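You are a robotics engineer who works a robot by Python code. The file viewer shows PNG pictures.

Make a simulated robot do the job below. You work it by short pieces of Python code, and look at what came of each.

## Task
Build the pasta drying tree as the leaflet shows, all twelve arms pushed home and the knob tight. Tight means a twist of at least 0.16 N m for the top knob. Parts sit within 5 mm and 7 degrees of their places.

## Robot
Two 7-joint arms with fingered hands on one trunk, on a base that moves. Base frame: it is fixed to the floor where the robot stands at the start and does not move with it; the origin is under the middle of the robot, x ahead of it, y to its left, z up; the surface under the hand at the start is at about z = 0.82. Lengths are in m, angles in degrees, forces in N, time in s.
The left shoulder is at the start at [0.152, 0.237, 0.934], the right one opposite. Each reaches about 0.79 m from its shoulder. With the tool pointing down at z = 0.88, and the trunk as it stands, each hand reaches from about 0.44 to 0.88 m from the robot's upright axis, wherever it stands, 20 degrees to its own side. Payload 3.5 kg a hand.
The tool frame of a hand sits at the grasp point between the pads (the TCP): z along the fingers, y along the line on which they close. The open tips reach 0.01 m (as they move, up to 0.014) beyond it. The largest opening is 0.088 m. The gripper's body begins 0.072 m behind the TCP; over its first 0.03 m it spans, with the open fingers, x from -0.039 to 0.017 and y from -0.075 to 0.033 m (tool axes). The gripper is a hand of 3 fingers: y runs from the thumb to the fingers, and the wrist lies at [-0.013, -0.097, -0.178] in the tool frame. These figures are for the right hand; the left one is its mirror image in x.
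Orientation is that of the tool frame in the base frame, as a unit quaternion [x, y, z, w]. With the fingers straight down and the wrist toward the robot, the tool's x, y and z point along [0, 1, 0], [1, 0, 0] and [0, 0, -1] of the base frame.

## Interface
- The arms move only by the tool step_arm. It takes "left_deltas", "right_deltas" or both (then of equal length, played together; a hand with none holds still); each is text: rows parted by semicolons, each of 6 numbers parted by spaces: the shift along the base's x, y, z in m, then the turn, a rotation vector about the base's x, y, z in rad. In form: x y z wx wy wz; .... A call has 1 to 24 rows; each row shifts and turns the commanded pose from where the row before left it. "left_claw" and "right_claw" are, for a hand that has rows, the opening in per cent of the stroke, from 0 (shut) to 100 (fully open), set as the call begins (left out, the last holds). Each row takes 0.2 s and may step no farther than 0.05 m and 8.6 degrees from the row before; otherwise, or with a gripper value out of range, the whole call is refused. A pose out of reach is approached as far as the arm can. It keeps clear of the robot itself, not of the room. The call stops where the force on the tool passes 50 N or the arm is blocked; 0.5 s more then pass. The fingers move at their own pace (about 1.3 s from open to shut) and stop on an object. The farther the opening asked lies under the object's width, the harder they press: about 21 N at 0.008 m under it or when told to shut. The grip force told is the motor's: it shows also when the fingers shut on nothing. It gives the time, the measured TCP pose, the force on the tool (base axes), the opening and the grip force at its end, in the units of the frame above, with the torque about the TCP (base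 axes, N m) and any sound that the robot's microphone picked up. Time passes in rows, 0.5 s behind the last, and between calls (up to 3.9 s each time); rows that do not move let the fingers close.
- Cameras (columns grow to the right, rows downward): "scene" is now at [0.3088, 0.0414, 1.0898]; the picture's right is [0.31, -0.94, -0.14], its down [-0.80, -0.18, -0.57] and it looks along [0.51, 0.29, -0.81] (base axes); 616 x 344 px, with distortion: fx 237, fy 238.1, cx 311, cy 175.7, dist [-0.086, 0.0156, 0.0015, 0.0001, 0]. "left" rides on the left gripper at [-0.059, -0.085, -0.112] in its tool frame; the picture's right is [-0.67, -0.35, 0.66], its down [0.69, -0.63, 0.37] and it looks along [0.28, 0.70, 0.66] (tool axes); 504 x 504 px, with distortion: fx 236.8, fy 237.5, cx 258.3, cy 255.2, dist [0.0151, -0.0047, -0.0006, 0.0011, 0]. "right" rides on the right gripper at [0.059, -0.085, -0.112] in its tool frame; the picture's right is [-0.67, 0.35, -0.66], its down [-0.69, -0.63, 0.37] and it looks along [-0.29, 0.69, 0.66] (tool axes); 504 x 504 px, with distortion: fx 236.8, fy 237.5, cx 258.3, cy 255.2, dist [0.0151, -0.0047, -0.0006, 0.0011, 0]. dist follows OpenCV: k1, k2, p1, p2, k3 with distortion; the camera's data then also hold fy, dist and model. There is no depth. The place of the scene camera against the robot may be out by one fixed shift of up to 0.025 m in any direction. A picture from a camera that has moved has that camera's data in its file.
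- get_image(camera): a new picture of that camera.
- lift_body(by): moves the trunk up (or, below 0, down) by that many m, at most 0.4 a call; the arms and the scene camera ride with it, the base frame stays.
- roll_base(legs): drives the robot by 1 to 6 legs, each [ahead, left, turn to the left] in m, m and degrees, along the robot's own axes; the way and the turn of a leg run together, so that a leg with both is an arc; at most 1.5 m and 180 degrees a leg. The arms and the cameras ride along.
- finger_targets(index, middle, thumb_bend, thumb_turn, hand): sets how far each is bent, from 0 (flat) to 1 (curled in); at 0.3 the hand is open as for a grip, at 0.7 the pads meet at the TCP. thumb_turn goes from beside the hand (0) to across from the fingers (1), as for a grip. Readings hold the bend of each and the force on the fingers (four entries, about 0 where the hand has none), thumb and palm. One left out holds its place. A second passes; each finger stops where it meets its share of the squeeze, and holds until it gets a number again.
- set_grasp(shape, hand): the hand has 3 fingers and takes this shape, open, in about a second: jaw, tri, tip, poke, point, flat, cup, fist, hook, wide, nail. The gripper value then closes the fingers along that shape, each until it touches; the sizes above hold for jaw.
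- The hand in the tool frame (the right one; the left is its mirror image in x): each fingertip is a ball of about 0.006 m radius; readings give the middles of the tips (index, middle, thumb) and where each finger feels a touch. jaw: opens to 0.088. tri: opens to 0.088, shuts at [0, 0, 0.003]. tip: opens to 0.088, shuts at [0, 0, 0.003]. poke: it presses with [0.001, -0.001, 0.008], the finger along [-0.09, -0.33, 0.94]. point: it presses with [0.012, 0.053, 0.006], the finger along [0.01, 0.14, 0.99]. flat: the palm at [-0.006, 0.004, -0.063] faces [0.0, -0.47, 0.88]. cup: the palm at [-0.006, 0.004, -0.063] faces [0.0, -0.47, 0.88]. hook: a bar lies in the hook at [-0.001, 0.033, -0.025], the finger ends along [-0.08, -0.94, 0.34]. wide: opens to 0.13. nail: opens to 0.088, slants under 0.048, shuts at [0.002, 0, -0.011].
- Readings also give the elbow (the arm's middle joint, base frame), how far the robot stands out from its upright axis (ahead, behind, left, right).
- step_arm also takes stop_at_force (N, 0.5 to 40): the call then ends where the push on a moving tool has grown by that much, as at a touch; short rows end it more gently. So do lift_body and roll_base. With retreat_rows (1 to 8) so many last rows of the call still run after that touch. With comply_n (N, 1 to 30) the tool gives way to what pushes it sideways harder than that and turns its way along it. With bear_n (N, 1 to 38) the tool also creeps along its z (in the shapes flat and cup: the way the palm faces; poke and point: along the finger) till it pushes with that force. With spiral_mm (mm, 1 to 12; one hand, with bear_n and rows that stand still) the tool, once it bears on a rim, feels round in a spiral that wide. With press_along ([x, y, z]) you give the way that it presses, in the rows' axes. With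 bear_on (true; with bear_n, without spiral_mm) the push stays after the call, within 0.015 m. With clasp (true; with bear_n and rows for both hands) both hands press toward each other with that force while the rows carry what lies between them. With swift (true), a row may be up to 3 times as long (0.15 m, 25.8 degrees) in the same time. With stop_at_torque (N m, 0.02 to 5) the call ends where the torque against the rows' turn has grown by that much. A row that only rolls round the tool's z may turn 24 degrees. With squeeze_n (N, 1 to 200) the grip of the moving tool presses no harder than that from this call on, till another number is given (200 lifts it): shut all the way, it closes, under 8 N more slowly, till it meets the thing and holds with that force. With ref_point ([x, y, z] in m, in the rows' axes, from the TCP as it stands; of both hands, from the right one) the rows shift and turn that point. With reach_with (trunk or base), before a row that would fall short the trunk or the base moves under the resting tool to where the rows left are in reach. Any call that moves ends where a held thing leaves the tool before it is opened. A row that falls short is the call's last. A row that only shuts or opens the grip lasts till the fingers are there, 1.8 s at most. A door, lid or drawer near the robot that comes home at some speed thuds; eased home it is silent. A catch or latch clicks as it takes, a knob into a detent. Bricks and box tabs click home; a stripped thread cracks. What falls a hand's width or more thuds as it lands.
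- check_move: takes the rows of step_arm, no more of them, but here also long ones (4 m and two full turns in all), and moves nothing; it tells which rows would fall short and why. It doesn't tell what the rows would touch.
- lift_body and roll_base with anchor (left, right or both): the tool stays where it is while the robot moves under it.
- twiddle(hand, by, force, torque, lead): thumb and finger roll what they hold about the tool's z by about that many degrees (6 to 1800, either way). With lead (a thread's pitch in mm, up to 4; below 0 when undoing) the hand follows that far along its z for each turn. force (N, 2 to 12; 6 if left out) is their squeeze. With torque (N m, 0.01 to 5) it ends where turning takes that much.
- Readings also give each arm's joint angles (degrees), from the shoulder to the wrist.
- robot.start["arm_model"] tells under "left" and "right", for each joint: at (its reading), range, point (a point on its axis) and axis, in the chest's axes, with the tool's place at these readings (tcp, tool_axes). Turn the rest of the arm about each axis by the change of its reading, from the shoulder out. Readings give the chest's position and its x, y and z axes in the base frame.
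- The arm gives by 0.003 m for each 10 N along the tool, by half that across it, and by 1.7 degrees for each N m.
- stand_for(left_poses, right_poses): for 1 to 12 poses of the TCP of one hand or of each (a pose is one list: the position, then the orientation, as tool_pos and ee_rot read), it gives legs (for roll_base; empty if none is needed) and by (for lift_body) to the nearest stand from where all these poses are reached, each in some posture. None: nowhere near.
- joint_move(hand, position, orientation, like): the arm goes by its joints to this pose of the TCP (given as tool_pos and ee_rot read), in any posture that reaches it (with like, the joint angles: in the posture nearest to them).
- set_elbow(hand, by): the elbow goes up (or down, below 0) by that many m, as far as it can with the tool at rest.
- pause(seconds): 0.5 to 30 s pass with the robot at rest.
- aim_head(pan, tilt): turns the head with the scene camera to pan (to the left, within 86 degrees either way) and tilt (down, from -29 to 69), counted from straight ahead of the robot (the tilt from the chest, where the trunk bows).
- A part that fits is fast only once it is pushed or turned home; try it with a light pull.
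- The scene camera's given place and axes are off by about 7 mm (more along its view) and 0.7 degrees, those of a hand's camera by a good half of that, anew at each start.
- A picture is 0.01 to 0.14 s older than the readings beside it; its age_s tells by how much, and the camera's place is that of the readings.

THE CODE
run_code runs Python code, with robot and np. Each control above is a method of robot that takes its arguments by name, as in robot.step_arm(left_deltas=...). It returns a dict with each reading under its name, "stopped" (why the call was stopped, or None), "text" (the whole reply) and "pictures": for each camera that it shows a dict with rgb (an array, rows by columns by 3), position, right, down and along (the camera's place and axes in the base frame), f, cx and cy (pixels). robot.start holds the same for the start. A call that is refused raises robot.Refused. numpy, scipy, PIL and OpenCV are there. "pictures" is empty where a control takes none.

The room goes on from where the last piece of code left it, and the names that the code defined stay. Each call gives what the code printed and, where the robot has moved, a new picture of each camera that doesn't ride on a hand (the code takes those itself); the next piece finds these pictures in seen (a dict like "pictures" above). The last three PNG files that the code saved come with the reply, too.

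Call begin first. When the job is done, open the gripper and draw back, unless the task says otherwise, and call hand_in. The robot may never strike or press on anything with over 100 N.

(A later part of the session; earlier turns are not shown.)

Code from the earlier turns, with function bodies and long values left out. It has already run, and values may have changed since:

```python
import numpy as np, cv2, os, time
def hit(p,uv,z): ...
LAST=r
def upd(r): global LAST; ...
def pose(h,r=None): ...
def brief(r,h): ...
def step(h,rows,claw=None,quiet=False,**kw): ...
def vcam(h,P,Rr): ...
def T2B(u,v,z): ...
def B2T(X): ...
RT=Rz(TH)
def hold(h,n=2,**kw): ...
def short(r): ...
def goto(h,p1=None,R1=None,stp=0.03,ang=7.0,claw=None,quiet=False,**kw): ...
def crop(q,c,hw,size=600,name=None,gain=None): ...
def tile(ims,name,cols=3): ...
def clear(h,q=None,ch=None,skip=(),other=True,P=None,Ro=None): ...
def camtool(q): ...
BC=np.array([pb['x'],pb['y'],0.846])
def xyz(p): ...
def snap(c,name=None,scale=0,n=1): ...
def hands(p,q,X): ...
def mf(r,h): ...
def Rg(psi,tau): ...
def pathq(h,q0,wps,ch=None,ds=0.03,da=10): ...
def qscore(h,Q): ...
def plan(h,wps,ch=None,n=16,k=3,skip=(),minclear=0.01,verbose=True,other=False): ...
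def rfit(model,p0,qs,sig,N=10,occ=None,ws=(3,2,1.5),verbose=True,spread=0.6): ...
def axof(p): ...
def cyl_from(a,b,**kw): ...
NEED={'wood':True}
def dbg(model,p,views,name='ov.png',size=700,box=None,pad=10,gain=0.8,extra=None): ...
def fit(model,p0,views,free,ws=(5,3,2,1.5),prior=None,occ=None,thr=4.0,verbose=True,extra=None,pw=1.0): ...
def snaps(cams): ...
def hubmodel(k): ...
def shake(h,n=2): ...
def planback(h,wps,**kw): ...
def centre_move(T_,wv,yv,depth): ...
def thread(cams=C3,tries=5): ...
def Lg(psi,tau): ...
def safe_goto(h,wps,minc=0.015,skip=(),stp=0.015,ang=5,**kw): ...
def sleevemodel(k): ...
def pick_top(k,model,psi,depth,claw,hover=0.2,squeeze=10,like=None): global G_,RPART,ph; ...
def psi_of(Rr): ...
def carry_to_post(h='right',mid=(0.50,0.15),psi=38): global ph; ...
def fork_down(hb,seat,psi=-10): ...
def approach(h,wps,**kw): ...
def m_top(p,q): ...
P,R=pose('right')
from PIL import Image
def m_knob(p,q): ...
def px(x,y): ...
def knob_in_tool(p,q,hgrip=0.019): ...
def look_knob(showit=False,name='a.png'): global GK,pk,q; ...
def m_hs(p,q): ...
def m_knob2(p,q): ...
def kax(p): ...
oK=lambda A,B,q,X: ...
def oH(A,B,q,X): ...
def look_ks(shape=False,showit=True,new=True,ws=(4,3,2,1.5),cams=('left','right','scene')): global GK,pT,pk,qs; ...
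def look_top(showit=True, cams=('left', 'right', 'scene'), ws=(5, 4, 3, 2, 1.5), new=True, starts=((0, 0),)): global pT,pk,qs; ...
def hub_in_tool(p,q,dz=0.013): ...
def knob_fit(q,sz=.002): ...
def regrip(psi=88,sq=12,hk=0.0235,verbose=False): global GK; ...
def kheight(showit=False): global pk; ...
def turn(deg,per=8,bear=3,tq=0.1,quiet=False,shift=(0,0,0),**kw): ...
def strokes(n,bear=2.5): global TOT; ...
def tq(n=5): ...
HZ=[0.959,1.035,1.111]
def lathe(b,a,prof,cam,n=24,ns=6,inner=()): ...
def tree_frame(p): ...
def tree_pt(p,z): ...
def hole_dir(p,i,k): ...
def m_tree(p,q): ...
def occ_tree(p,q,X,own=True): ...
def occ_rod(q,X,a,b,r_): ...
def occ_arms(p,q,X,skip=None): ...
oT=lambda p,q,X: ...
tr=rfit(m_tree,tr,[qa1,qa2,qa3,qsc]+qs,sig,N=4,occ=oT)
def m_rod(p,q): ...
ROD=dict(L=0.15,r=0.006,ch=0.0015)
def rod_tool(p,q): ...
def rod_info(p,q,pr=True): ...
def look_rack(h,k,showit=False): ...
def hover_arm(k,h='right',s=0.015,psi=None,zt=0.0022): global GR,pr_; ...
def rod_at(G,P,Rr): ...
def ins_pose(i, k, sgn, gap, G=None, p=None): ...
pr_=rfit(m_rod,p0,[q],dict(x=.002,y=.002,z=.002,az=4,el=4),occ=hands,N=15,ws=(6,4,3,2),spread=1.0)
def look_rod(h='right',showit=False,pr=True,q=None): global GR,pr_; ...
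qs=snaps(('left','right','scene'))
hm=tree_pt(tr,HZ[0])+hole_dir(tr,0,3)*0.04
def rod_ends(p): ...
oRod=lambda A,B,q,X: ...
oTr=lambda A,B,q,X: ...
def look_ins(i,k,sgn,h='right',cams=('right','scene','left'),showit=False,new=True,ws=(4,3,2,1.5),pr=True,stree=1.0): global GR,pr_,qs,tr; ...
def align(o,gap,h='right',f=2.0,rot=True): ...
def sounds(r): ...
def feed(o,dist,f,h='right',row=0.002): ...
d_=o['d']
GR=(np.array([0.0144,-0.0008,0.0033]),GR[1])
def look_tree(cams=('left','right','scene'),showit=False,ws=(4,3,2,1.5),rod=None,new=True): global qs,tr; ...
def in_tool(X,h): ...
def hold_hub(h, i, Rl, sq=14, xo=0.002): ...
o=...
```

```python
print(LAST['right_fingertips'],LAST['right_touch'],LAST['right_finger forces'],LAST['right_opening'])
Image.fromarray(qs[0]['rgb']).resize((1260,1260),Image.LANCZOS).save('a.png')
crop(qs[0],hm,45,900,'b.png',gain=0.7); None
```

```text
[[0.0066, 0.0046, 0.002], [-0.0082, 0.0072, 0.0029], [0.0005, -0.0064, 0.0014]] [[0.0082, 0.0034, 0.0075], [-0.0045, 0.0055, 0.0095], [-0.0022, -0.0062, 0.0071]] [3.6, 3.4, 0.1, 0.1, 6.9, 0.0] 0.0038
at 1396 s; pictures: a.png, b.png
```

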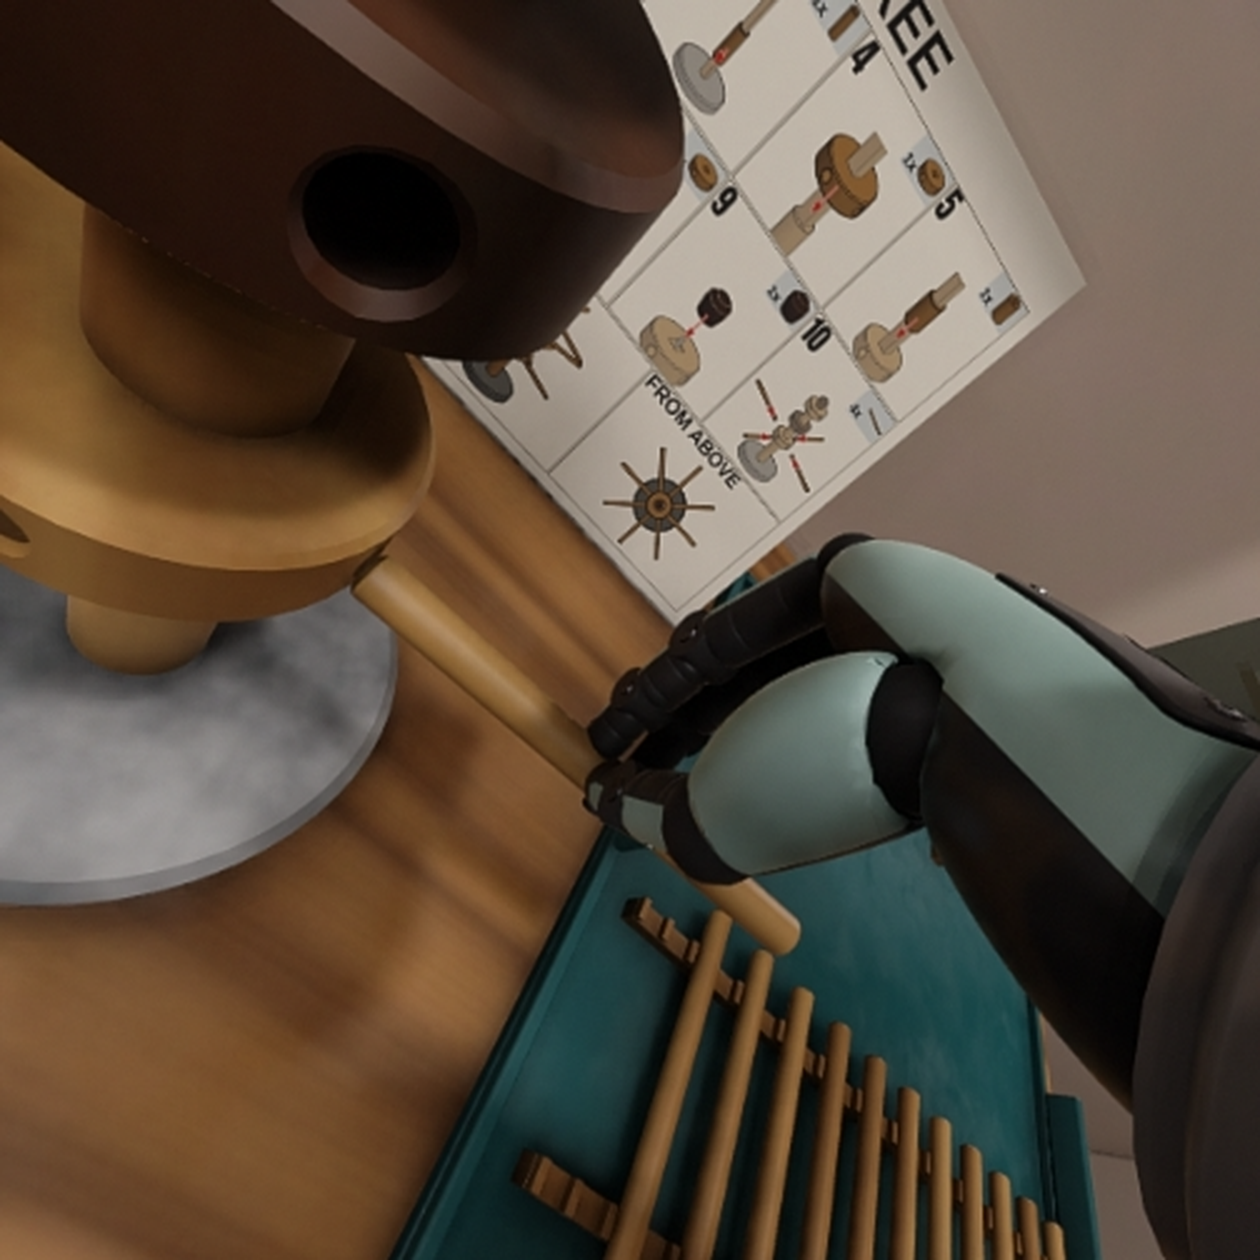

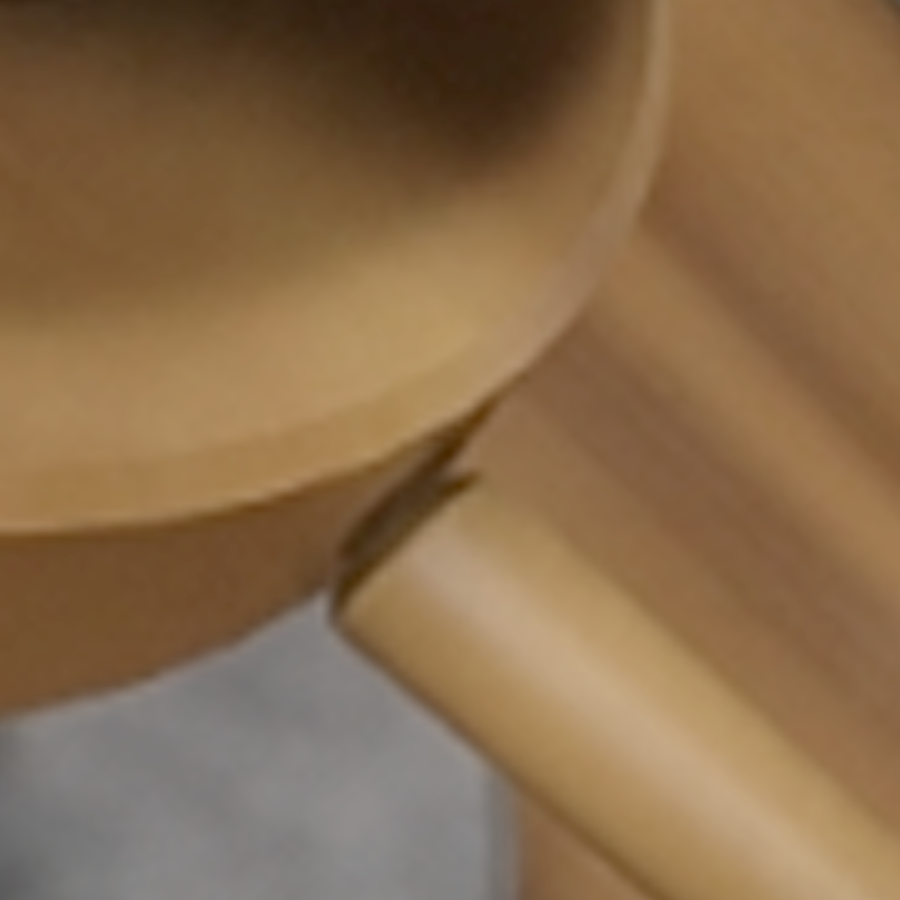

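```python
NEED['wood']=False
q=qs[0]; P,Rr=camtool(q)
e1=np.array([370,575])/2.5; e2=np.array([786,940])/2.5
best=None
for zr in (0.004,0.008,0.012,0.016):
    G0=(np.array([-0.003,-0.002,zr]),np.array([1.,0,0.0])); p0=rod_at(G0,P,Rr)
    p=rfit(m_rod,p0,[qs[0],qs[1]],dict(x=.003,y=.003,z=.003,az=3,el=3),occ=hands,N=10,ws=(6,4,3,2),spread=1.0,verbose=False); s=sum(b for a,b in p['_q'])
    if best is None or s>best[0]: best=(s,p)
p=best[1]; rod_info(p,q); a_,b_=rod_ends(p); print(B2T(a_),B2T(b_),B2T(tree_pt(tr,HZ[0])+hole_dir(tr,0,3)*0.04)); dbg(m_rod,p,[qs[0],qs[1]],size=800)
```

```text
rod: centre x -3.0 at x=0 y,z [-0.2 10.8] yaw,pitch [-0.2  1.4] [(42, 39), (35, 25)] tips [[6.6, 4.6, 2.0], [-8.2, 7.2, 2.9], [0.5, -6.4, 1.4]] [3.6, 3.4] 6.9
[0.486  0.108  0.9527] [0.4841 0.2579 0.9471] [0.4807 0.2587 0.9587]
at 1396 s; pictures: ov.png
```

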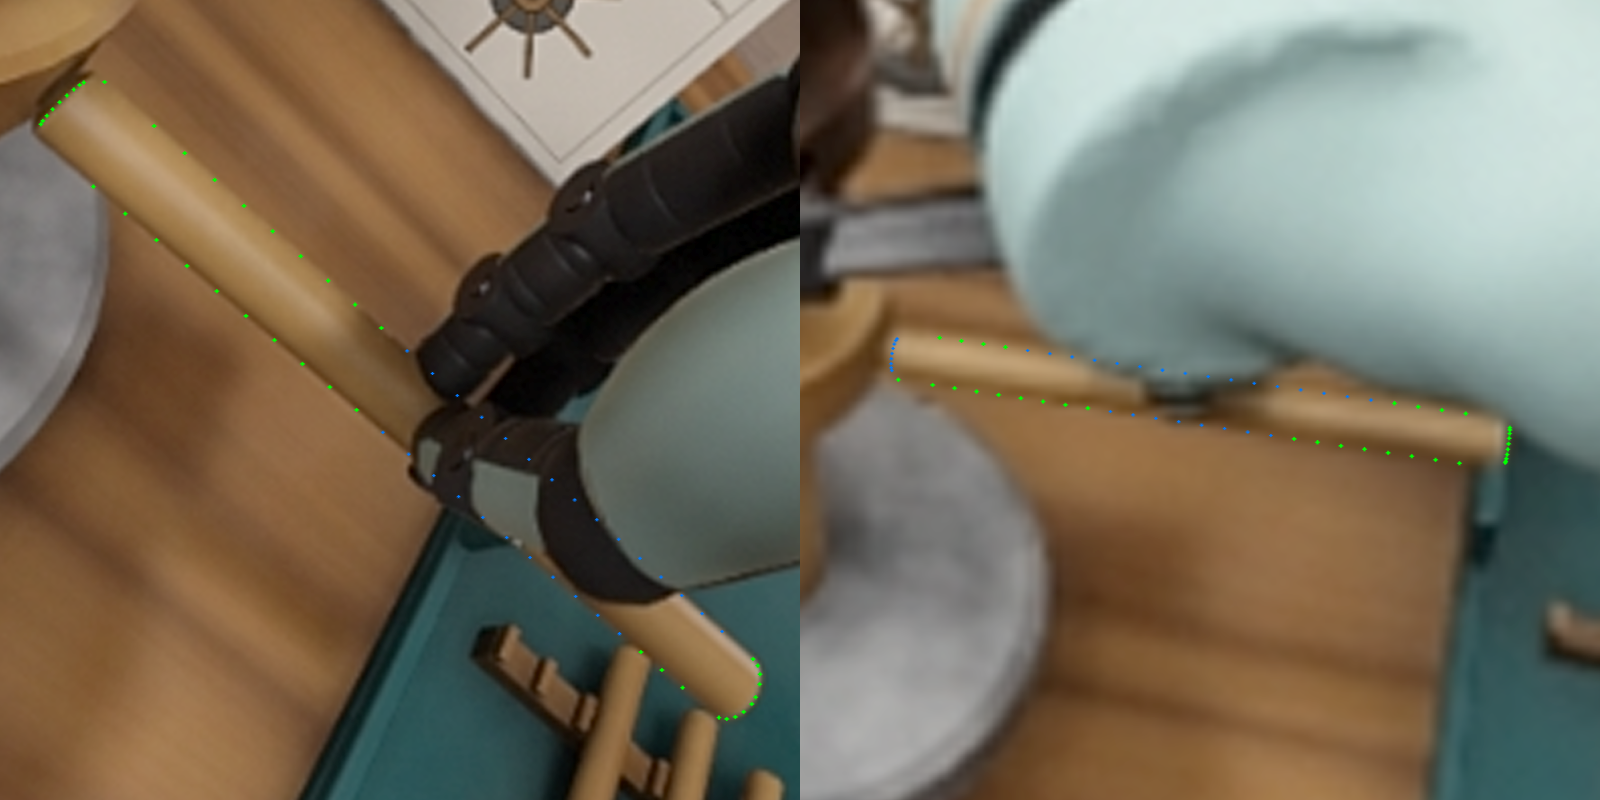

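```python
P,Rr=pose('right'); W=lambda u,v,z: RT.apply([u,v,z])
Q=pathq('right',LAST['right_joint angles'],[(P,Rr),(P+W(0.125,-0.206,-0.07),Rr),(P+W(0.125,-0.206,-0.118),Rr)]); print(None if Q is None else (round(qscore('right',Q)),Q[-1].round()))
if Q is not None:
    rows=[np.r_[W(0,-0.006,0),0,0,0]]+[np.r_[W(0.025,-0.04,-0.014),0,0,0]]*5+[[0,0,-0.014,0,0,0]]*2+[[0,0,-0.007,0,0,0]]*2
    r=step('right',rows)
    q=snap('right'); Image.fromarray(q['rgb']).resize((1008,1008),Image.LANCZOS).save('a.png')
```

```text
(40, array([ 59.,  36., -58.,  77.,  54., -73.,  76.]))
right pos [0.5497 0.2041 0.904 ] F [-0.7, 0.1, 0.0] T [0.01, 0.01, 0.0] open 0.0 gf 5.8 J [62.4, 37.0, -54.9, 89.6, 61.3, -90.1, 86.3] stop stopped in row 7 (right hand): the held thing left the tool; the commanded pose is now the measured one
   >> left_touch: [[-0.0056, 0.0391, -0.0052], [0.009, 0.0384, 0.0045], [-0.0012, -0.0375, -0.0147]] | right joints allow a turn about the tool's z of: [100.0, -110.0] | heard: thud | stopped in row 7 (right hand): the held thing left the tool; the commanded pose is now the measured one
at 1398 s; pictures: scene, a.png
```

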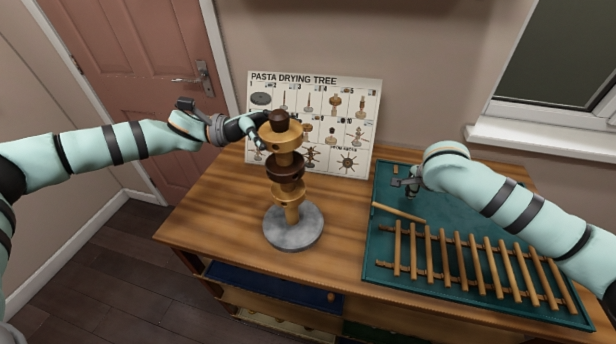

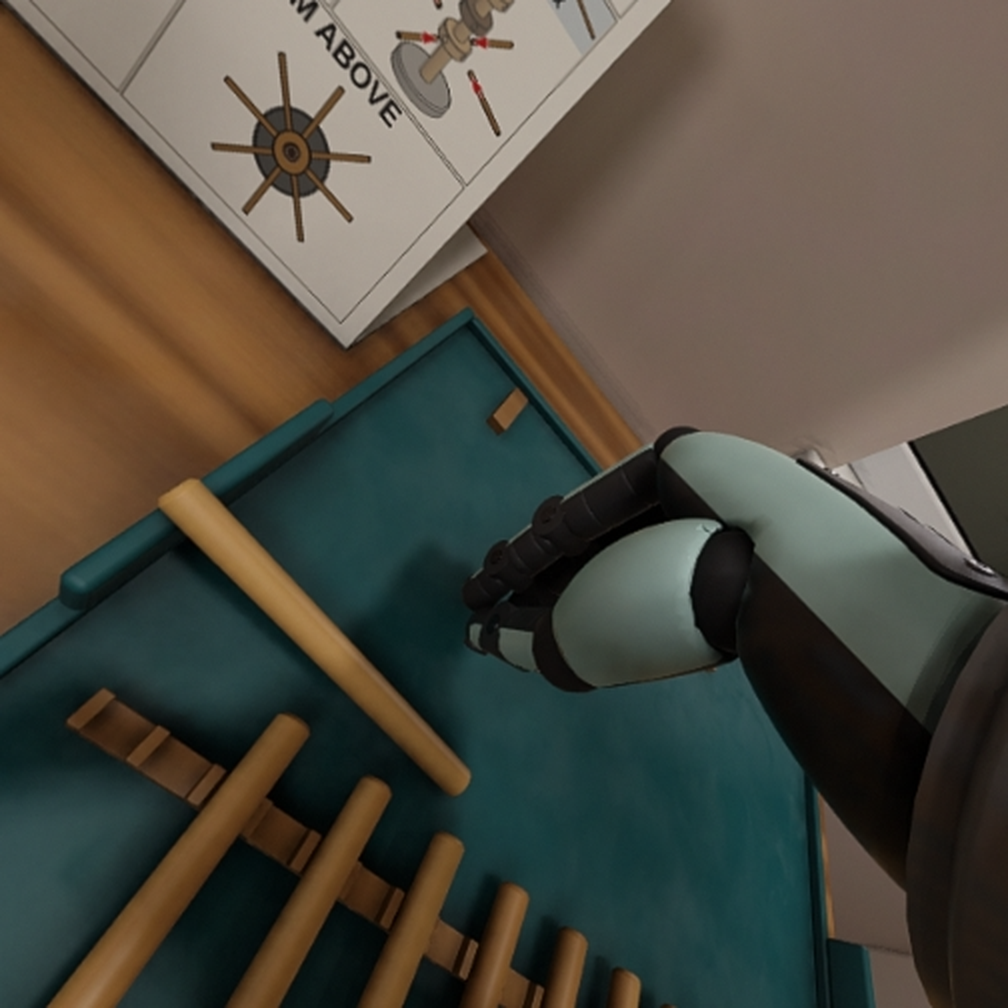

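```python
qd1=snap('right'); qd1['usemask']=False
def release_hub(h,back=0.10):
    step(h,[np.zeros(6)]*3,claw=0,squeeze_n=6,quiet=True); step(h,[np.zeros(6)]*5,claw=88,quiet=True)
    P,Rr=pose(h); r=goto(h,P-Rr.apply([0,0,back]),Rr,stp=0.015,quiet=True,stop_at_force=3); return not r['bad']
release_hub('left')
step('right',[np.zeros(6)]*3,claw=30,quiet=True)
safe_goto('right',[(T2B(0.60,0.03,0.93),Rg(70,0))],minc=0.015,stp=0.02); hold('right',3); qd2=snap('right'); qd2['usemask']=False; qd3=snap('scene'); qd3['usemask']=False
NEED['wood']=True
a_=hit(qd1,np.array([181,497])/2,0.866); b_=hit(qd1,np.array([457,782])/2,0.8325); print(B2T(a_),B2T(b_),np.linalg.norm(a_-b_))
pd_=rfit(m_rod,cyl_from(a_,b_,**ROD),[qd1,qd2,qd3],dict(x=.003,y=.003,z=.003,az=2,el=2),occ=hands,N=12,ws=(6,4,3,2)); print([B2T(e).round(4) for e in rod_ends(pd_)]); dbg(m_rod,pd_,[qd1,qd2,qd3],size=600)
tile([crop(q,e,22,450,gain=0.7) for q in (qd1,qd2) for e in rod_ends(pd_)],'a.png',4)
look_tree()
```

```text
path 36 (0.048, 'rack') [68, 35, -49, 64, 110, -76, -18]
[0.5663 0.1009 0.866 ] [ 0.5621 -0.0403  0.8325] 0.14520680208164732
{'x': 0.5263, 'y': 0.2119, 'z': 0.8494, 'az': 107.2915, 'el': 13.2079}
   n,inl [(16, 12), (68, 63), (68, 53)] med [0.36, 0.18, 0.33]
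[array([ 0.5647, -0.041 ,  0.8323]), array([0.5683, 0.105 , 0.8665])]
  tree [(107, 80), (35, 30), (159, 136)] foot [-0.2  0.8  0.1] top [-2.7 -1.2  0.1] yaws [22.2 67.4 23.7]
at 1412 s; pictures: scene, ov.png, a.png
```

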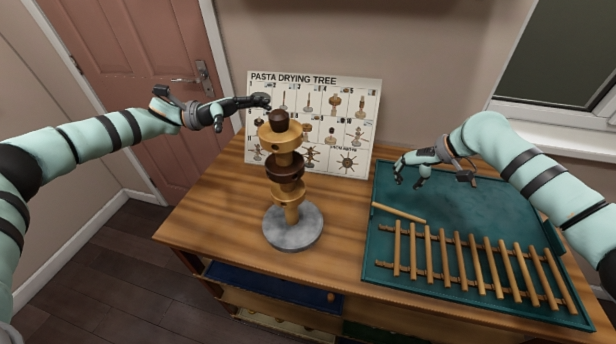

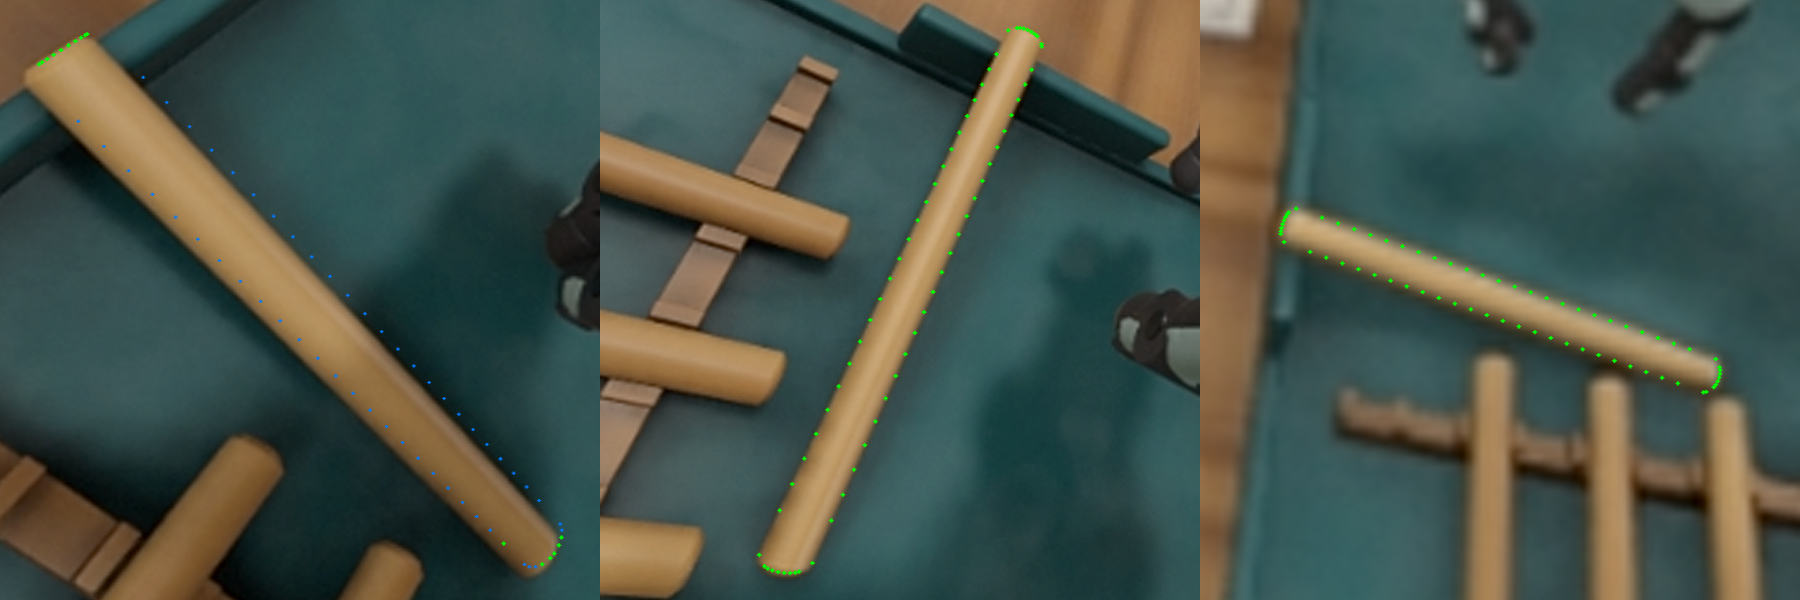

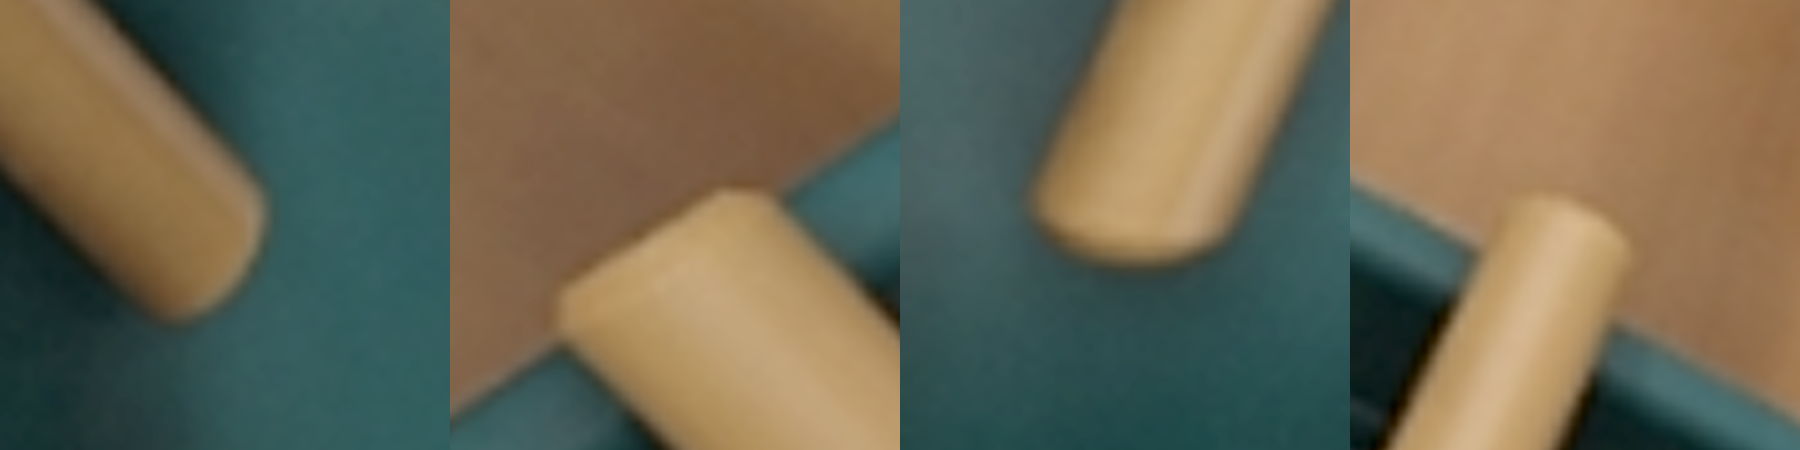

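```python
def grip_pose(p,xdir,xc,zr,y=0.0):
    a=axof(p); a=a*np.sign(a@xdir); Rr=R.align_vectors([a,[0,0,-1]],[[1,0,0],[0,0,1]],weights=[np.inf,1])[0]
    return xyz(p)-Rr.apply([xc,y,zr]),Rr
def refit_rod(h,p,sz=0.0002,sel=0.1):
    NEED['wood']=True; q=snap(h); q['usemask']=False
    p=fit(m_rod,p,[q],['x','y','z','az','el'],ws=(5,4,3,2,1.5),occ=hands,prior=dict(x=(p['x'],.002),y=(p['y'],.002),z=(p['z'],sz*0.25),az=(p['az'],1),el=(p['el'],sel)),verbose=False); return p,q
def around_rod(h,p,xdir,xc,zr,claw=26,hov=0.06):
    global pr_,GR
    Pk,Rk=grip_pose(p,xdir,xc,zr); z=Rk.apply([0,0,1]); p0=dict(p)
    r=goto(h,Pk-z*hov,Rk,stp=0.025,quiet=True,claw=claw)
    if r['bad']: return False
    r=goto(h,Pk-z*0.028,Rk,stp=0.012,quiet=True,stop_at_force=3); hold(h,2)
    if r['bad']: return False
    for it in range(3):
        p,q=refit_rod(h,dict(p,z=p0['z'],el=p0['el'])); c,a,m=rod_info(p,q); P,Rr=camtool(q)
        if p['_q'][0][1]<0.7*p['_q'][0][0] or p['_q'][0][0]<25 or abs(m[1])>0.006: print('poor fit'); dbg(m_rod,p,[q],size=800); return False
        d=Rr.apply([0,m[1],0]); dz=Rr.apply([0,0,m[2]-zr]); rv=Rr.apply([0,0,np.arctan2(a[1],a[0])])
        if it==0: r=step(h,[np.r_[d,rv]]+[np.r_[dz/6,0,0,0]]*6+[np.zeros(6)]*2,quiet=True,stop_at_force=2.5)
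        elif abs(m[1])<0.0011 and abs(m[2]-zr)<0.0011: break
        elif it<2: r=step(h,[np.r_[(d+dz)*0.7,rv]]+[np.zeros(6)]*3,quiet=True,stop_at_force=2.5)
        if r['stopped'] or short(r): brief(r,h); return False
    pr_=p; GR=rod_tool(p,q); dbg(m_rod,p,[q],size=700); return True
pd_=rfit(m_rod,pd_,[qd2,qd3],dict(x=.001,y=.001,z=.001,az=1,el=1),occ=hands,N=3)
Pk,Rk=grip_pose(pd_,W(0,1,0),-0.022,-0.005); print(B2T(Pk))
Q=pathq('right',LAST['right_joint angles'],[pose('right'),(Pk+[0,0,0.06],Rk),(Pk,Rk)]); print(round(qscore('right',Q)),Q[-1].round(),clear('right',Q[-1],skip=('table',)))
print(around_rod('right',pd_,W(0,1,0),-0.022,-0.005))
```

```text
{'x': 0.5265, 'y': 0.2115, 'z': 0.8492, 'az': 107.479, 'el': 13.9004}
   n,inl [(68, 66), (68, 52)] med [0.15, 0.2]
[0.567  0.0541 0.8497]
37 [ 55.  35. -57.  89.  52. -72.  90.] (-0.008, 'rack')
  rod: centre x -21.2 at x=0 y,z [-1.9 21.4] yaw,pitch [-0.1  0. ] [(43, 41)] tips [[7.9, 17.3, 3.8], [-8.2, 17.2, 2.8], [0.9, -18.3, 3.2]] [0.1, 0.1] 0.0
  rod: centre x -21.0 at x=0 y,z [ 0.7 -5.7] yaw,pitch [0.  0.1] [(42, 33)] tips [[7.9, 17.3, 3.8], [-8.2, 17.2, 2.8], [0.9, -18.3, 3.2]] [0.1, 0.0] 0.0
True
at 1419 s; pictures: scene, ov.png
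```

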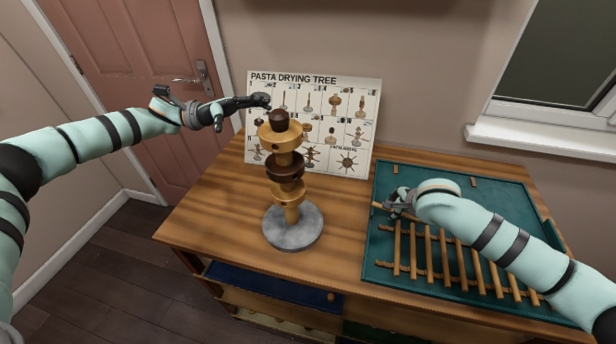

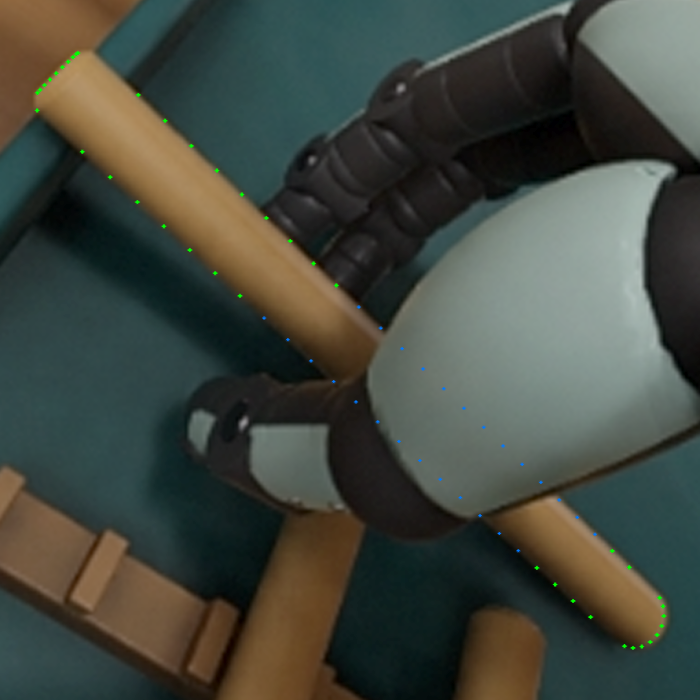

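```python
def touch(h='right'): 
    t=LAST.get(h+'_touch'); print('     touch',[None if x is None else np.round(np.array(x)*1000,1).tolist() for x in t] if t else None,'open',LAST[h+'_opening'],'bend',LAST[h+'_bend'])
r=step('right',[np.zeros(6)]*6,claw=0,squeeze_n=8,quiet=True); print(mf(r,'right')); look_rod(); touch()
r=step('right',[[0,0,0.002,0,0,0]]*3+[np.zeros(6)]*2,stop_at_force=3,quiet=True); look_rod(); touch()
for i in range(3):
    upd(robot.pause(seconds=4)); look_rod(showit=(i==2)); touch()
```

```text
[-0.02  0.06  0.2 ]
  rod: centre x -22.7 at x=0 y,z [ 0.3 -5.2] yaw,pitch [-0.4  1.4] [(13, 13)] tips [[7.5, 2.1, 4.2], [-6.7, 4.4, 2.0], [-1.2, -4.0, 2.8]] [6.8, 0.0] 8.0
     touch [[6.6, 5.2, -9.6], None, [1.4, -4.2, -6.7]] open 0.0 bend [0.7, 0.71, 0.7, 1.0]
  rod: centre x -23.8 at x=0 y,z [-1.6 -2.8] yaw,pitch [-1.2  4. ] [(17, 16)] tips [[9.1, 3.0, 3.3], [-6.7, 4.4, 2.0], [-1.2, -4.0, 2.8]] [7.1, 0.1] 8.4
     touch [[7.5, 5.1, -8.5], None, [0.8, -3.2, -7.0]] open 0.0 bend [0.7, 0.71, 0.71, 1.0]
  rod: centre x -23.5 at x=0 y,z [-2.2 -3. ] yaw,pitch [-5.2  5.3] [(18, 9)] tips [[6.3, 2.8, 3.1], [-8.5, 3.0, 2.4], [0.3, -4.2, 1.3]] [5.9, 0.1] 9.2
     touch [[7.1, 5.6, -9.1], None, [2.2, -3.9, -5.6]] open 0.0 bend [0.7, 0.71, 0.7, 1.0]
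  rod: centre x -23.8 at x=0 y,z [ 0.8 -4.6] yaw,pitch [-0.6  3.5] [(20, 14)] tips [[8.0, 1.9, 3.7], [-6.9, 2.5, 1.5], [-0.1, -3.1, 1.9]] [5.8, 0.1] 5.4
     touch [[7.5, 5.8, -14.2], None, [2.2, -6.2, -15.7]] open 0.0 bend [0.7, 0.71, 0.7, 1.0]
  rod: centre x -23.8 at x=0 y,z [ 0.6 -4.5] yaw,pitch [-1.5  4.2] [(20, 15)] tips [[8.1, 1.8, 2.8], [-6.9, 2.5, 1.5], [-1.1, -2.5, 2.2]] [4.2, 0.1] 3.8
     touch [[7.3, 4.6, -14.2], None, [3.9, -6.0, -15.9]] open 0.0 bend [0.7, 0.71, 0.7, 1.0]
at 1434 s; pictures: scene, ov.png
```

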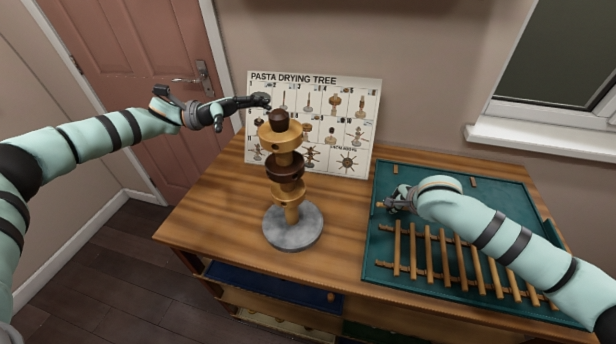

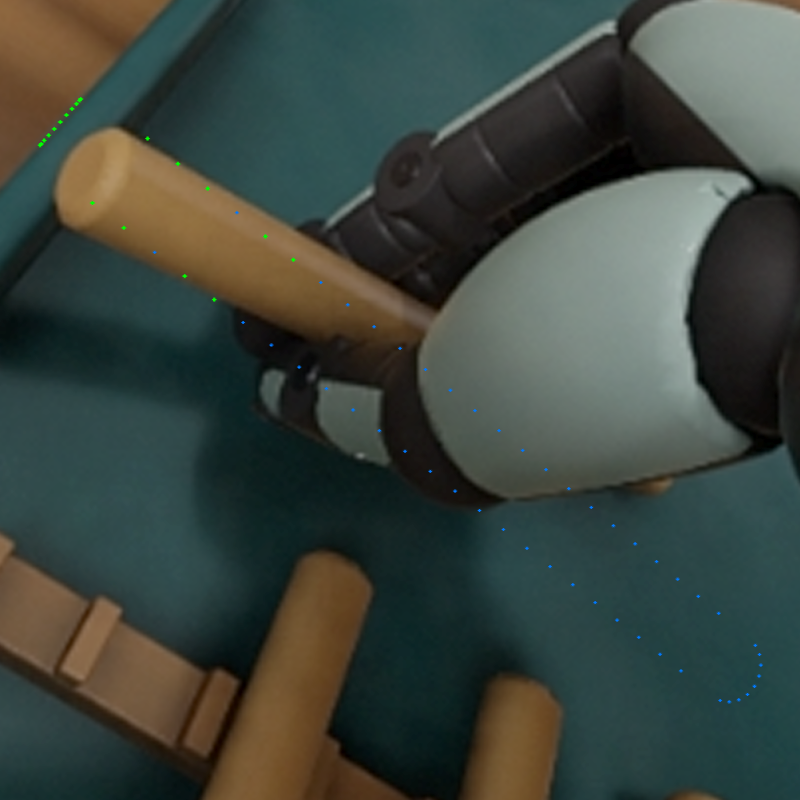

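```python
q=snap('right'); q['usemask']=False; q2=snap('scene'); q2['usemask']=False
best=None
for yw in (-25,-15,-5):
    G0=(np.array([-0.022,0.005,-0.012]),np.array([np.cos(np.radians(yw)),np.sin(np.radians(yw)),-0.1])); G0=(G0[0],G0[1]/np.linalg.norm(G0[1])); p0=rod_at(G0,*camtool(q))
    p=rfit(m_rod,p0,[q,q2],dict(x=.003,y=.003,z=.003,az=5,el=5),occ=hands,N=14,ws=(8,6,4,3,2),spread=1.0,verbose=False); s=sum(b for a,b in p['_q'])
    if best is None or s>best[0]: best=(s,p)
p=best[1]; rod_info(p,q); print([B2T(e).round(4) for e in rod_ends(p)]); dbg(m_rod,p,[q,q2],size=700); pr_=p; GR=rod_tool(p,q)
for z in (0.89,0.905):
  for psi in (50,70,90):
    for tau in (90,75):
        Rl=Lg(psi,tau); Hs=tree_pt(tr,z); print(z,psi,tau,B2T(vcam('left',Hs,Rl)['position']).round(3),end=' ')
        plan('left',[(Hs-Rl.apply([0,0,0.06]),Rl),(Hs,Rl)],skip=('stack','post'),k=1,n=10)
```

```text
rod: centre x -21.3 at x=0 y,z [ -0.5 -16.1] yaw,pitch [-21.4  -7.8] [(25, 25), (0, 0)] tips [[8.1, 1.8, 2.8], [-6.9, 2.5, 1.5], [-1.1, -2.5, 2.2]] [4.2, 0.1] 3.8
[array([ 0.5989, -0.0342,  0.8376]), array([0.5455, 0.0957, 0.8902])]
0.89 50 90 [0.342 0.307 0.947]     -58 [5, 52, -49, 116, 93, 61, 3] -> [13, 44, -50, 110, 99, 60, -3] (0.007, 'base') ('jpath', (-0.003, 'h1'))
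0.89 50 75 [0.356 0.295 0.974]     27 [-14, 13, -9, 126, -2, -33, 109] -> [-6, 6, -11, 117, -7, -32, 108] (0.027, 'h1') ('jpath', (-0.047, 'h1'))
0.89 70 90 [0.347 0.259 0.947]     -58 [4, 35, -50, 116, 84, 87, -22] -> [13, 30, -49, 107, 90, 85, -23] (0.006, 'base') ('jpath', (-0.015, 'h3'))
0.89 70 75 [0.365 0.253 0.974]     27 [-12, 10, -26, 126, 107, 59, -58] -> [-2, 6, -24, 114, 107, 59, -56] (0.027, 'h1') ('jpath', (-0.03, 'h2'))
0.89 90 90 [0.369 0.216 0.947]     none
0.89 90 75 [0.388 0.216 0.974]     11 [99, 12, -136, 117, 115, -151, -35] -> [89, 23, -127, 106, 98, -153, -53] (0.025, 'h2') ('jpath', (-0.079, 'table'))
0.905 50 90 [0.341 0.307 0.962]     37 [18, 60, -65, 120, 94, 77, 1] -> [25, 52, -64, 113, 100, 75, -3] (0.018, 'base') ('jpath', (0.002, 'h2'))
0.905 50 75 [0.356 0.295 0.989]     23 [-13, 15, -10, 129, -1, -37, 112] -> [-5, 8, -12, 119, -7, -36, 112] (0.015, 'h1') ('jpath', (-0.048, 'h1'))
0.905 70 90 [0.347 0.259 0.962]     25 [42, 49, -92, 120, 4, -139, -106] -> [49, 44, -92, 111, 8, -132, -108] (0.018, 'base') ('jpath', (-0.049, 'table'))
0.905 70 75 [0.365 0.253 0.989]     19 [-15, 0, -21, 128, -40, -51, 139] -> [-5, -4, -18, 117, -43, -50, 141] (0.015, 'h1') ('jpath', (-0.036, 'h1'))
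0.905 90 90 [0.369 0.216 0.962]     35 [3, 13, -44, 109, 66, 102, -40] -> [12, 12, -41, 101, 73, 100, -38] (0.018, 'base') ('jpath', (-0.03, 'h2'))
0.905 90 75 [0.388 0.216 0.989]     24 [19, 24, -56, 120, 69, 140, -75] -> [30, 27, -58, 109, 82, 139, -65] (0.015, 'h1') ('jpath', (-0.02, 'knobtop'))
at 1434 s; pictures: ov.png
```

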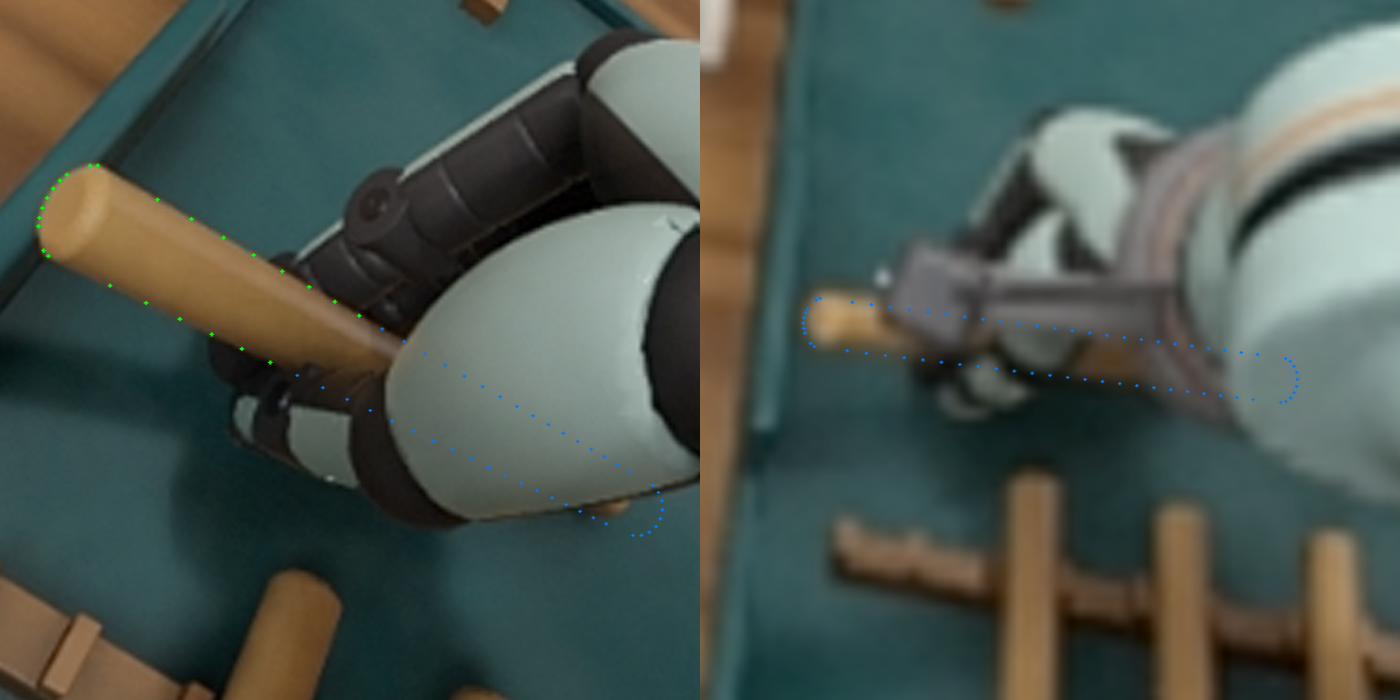

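```python
P,Rr=pose('right')
r=goto('right',P+W(0.03,-0.03,0.012),Rr,stp=0.01,quiet=True,stop_at_force=3)
r=goto('right',T2B(0.635,-0.02,0.846),Rg(10,0),stp=0.01,quiet=True,stop_at_force=3); hold('right',2)
def look_rod2(h='right',name='ov.png',sa=6):
    global pr_,GR
    q=snap(h); q['usemask']=False; p0=rod_at(GR,*camtool(q))
    pr_=rfit(m_rod,p0,[q],dict(x=.003,y=.003,z=.003,az=sa,el=sa),occ=hands,N=16,ws=(10,7,4,3,2),spread=1.0,verbose=False); c,a,m=rod_info(pr_,q); GR=(c,a); return q
ims=[]; q=look_rod2(); touch(); ims.append(crop(q,(260,290),150,600,gain=0.7))
for b in (0.78,0.86):
    r=upd(robot.finger_targets(index=b,middle=b,hand='right')); q=look_rod2(); touch(); ims.append(crop(q,(260,290),150,600,gain=0.7)); print(r['stopped'],sounds(r))
tile(ims,'a.png')
```

```text
rod: centre x -22.5 at x=0 y,z [  0.3 -14.8] yaw,pitch [-17.7  -7.5] [(23, 21)] tips [[7.3, 2.4, 3.4], [-6.9, 2.5, 1.5], [-0.4, -3.0, 2.2]] [3.8, 0.0] 3.0
     touch [[5.8, 5.0, -14.3], None, [1.9, -6.0, -14.9]] open 0.0 bend [0.71, 0.71, 0.7, 1.0]
  rod: centre x -27.1 at x=0 y,z [  4.4 -16.3] yaw,pitch [ -5.7 -19. ] [(32, 27)] tips [[6.2, 6.7, 3.9], [-8.6, 1.7, 0.7], [1.7, -1.2, 1.9]] [0.2, 0.1] 0.2
     touch None open 0.0 bend [0.68, 0.72, 0.7, 1.0]
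None []
  rod: centre x -24.4 at x=0 y,z [  4. -19.] yaw,pitch [ -0.9 -19.3] [(38, 37)] tips [[4.9, 5.7, 3.9], [-9.2, -0.9, -1.8], [0.4, -0.9, 1.8]] [0.2, 0.1] 0.4
     touch None open 0.0 bend [0.69, 0.73, 0.7, 1.0]
None []
at 1442 s; pictures: scene, a.png
```

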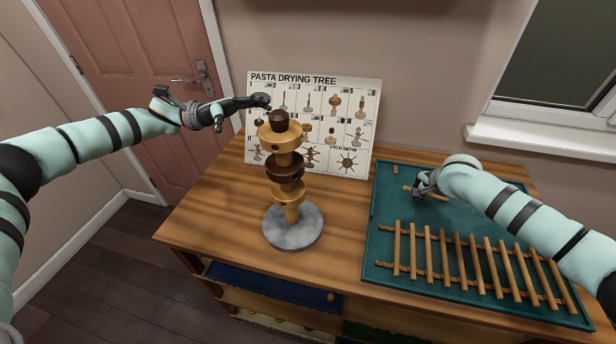

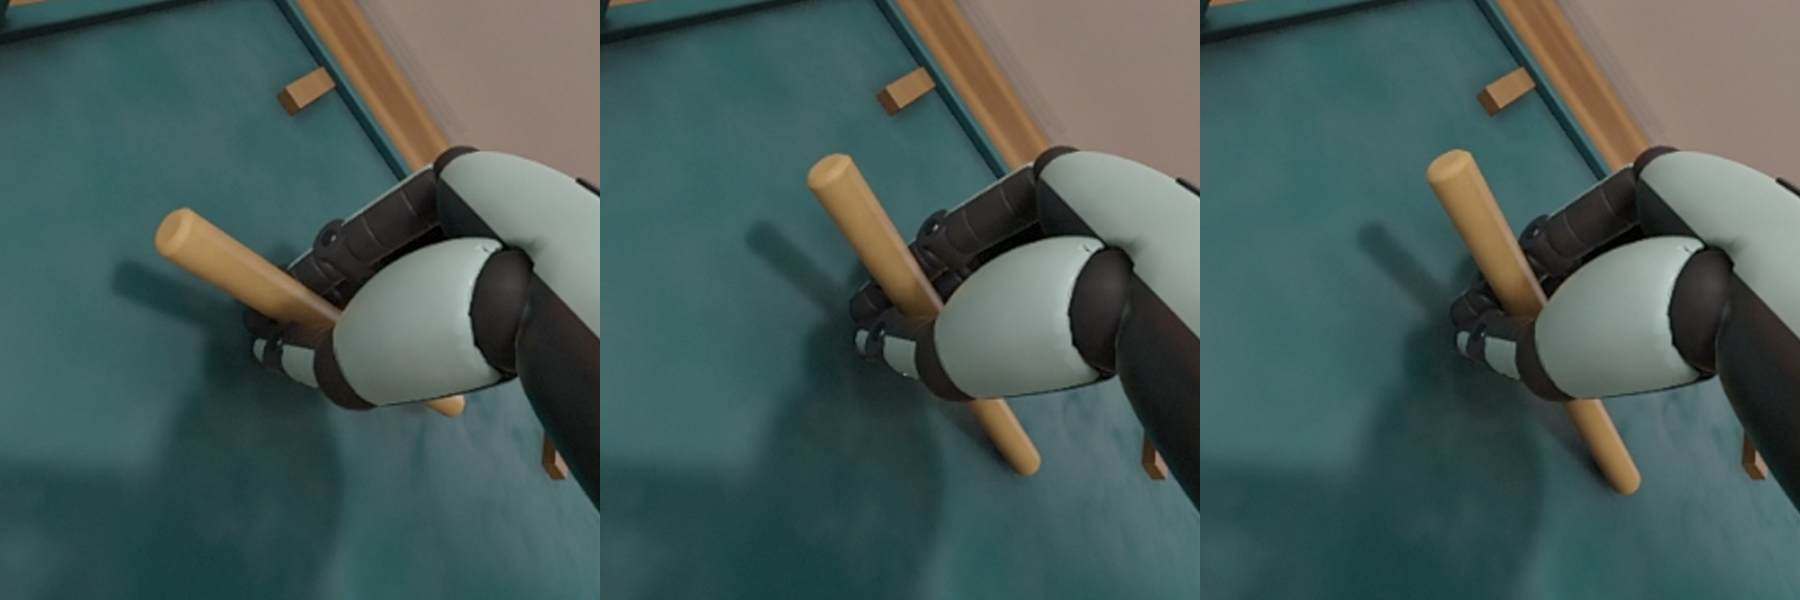

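```python
z0=pose('right')[0][2]
r=step('right',[[0,0,-0.0015,0,0,0]]*6+[np.zeros(6)]*2,stop_at_force=2,quiet=True); print(pose('right')[0][2],r['stopped'])
for b in (0.67,0.64,0.61,0.58):
    r=upd(robot.finger_targets(index=b,middle=b,thumb_bend=b,hand='right')); print(b,r['right_fingertips'],sounds(r))
r=step('right',[np.zeros(6)]*3,claw=34,quiet=True); print(r['right_shape'],r['right_fingertips'])
r=step('right',[[0,0,0.005,0,0,0]]*8+[np.zeros(6)]*3,stop_at_force=3,quiet=True); upd(robot.pause(seconds=2))
q=snap('right'); Image.fromarray(q['rgb']).resize((900,900),Image.LANCZOS).save('a.png')
```

```text
0.8376 stopped in row 8 (right hand): the force on the tool changed by as much as was asked; the commanded pose now lies on the row's line, as far along as the tool got
0.67 [[0.0049, 0.0109, 0.0037], [-0.0087, 0.0098, 0.0035], [-0.0013, -0.0118, 0.0035]] []
0.64 [[0.0052, 0.0126, 0.0042], [-0.0093, 0.0119, 0.003], [-0.0012, -0.0112, 0.0027]] []
0.61 [[0.0052, 0.0126, 0.0042], [-0.0093, 0.016, 0.0028], [-0.0016, -0.0165, 0.0018]] []
0.58 [[0.005, 0.0192, 0.0043], [-0.0093, 0.0194, 0.0029], [-0.0025, -0.0213, 0.0015]] []
tri [[0.0078, 0.0221, 0.0031], [-0.0065, 0.0212, 0.0028], [0.0, -0.0219, 0.0014]]
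at 1454 s; pictures: scene, a.png
```

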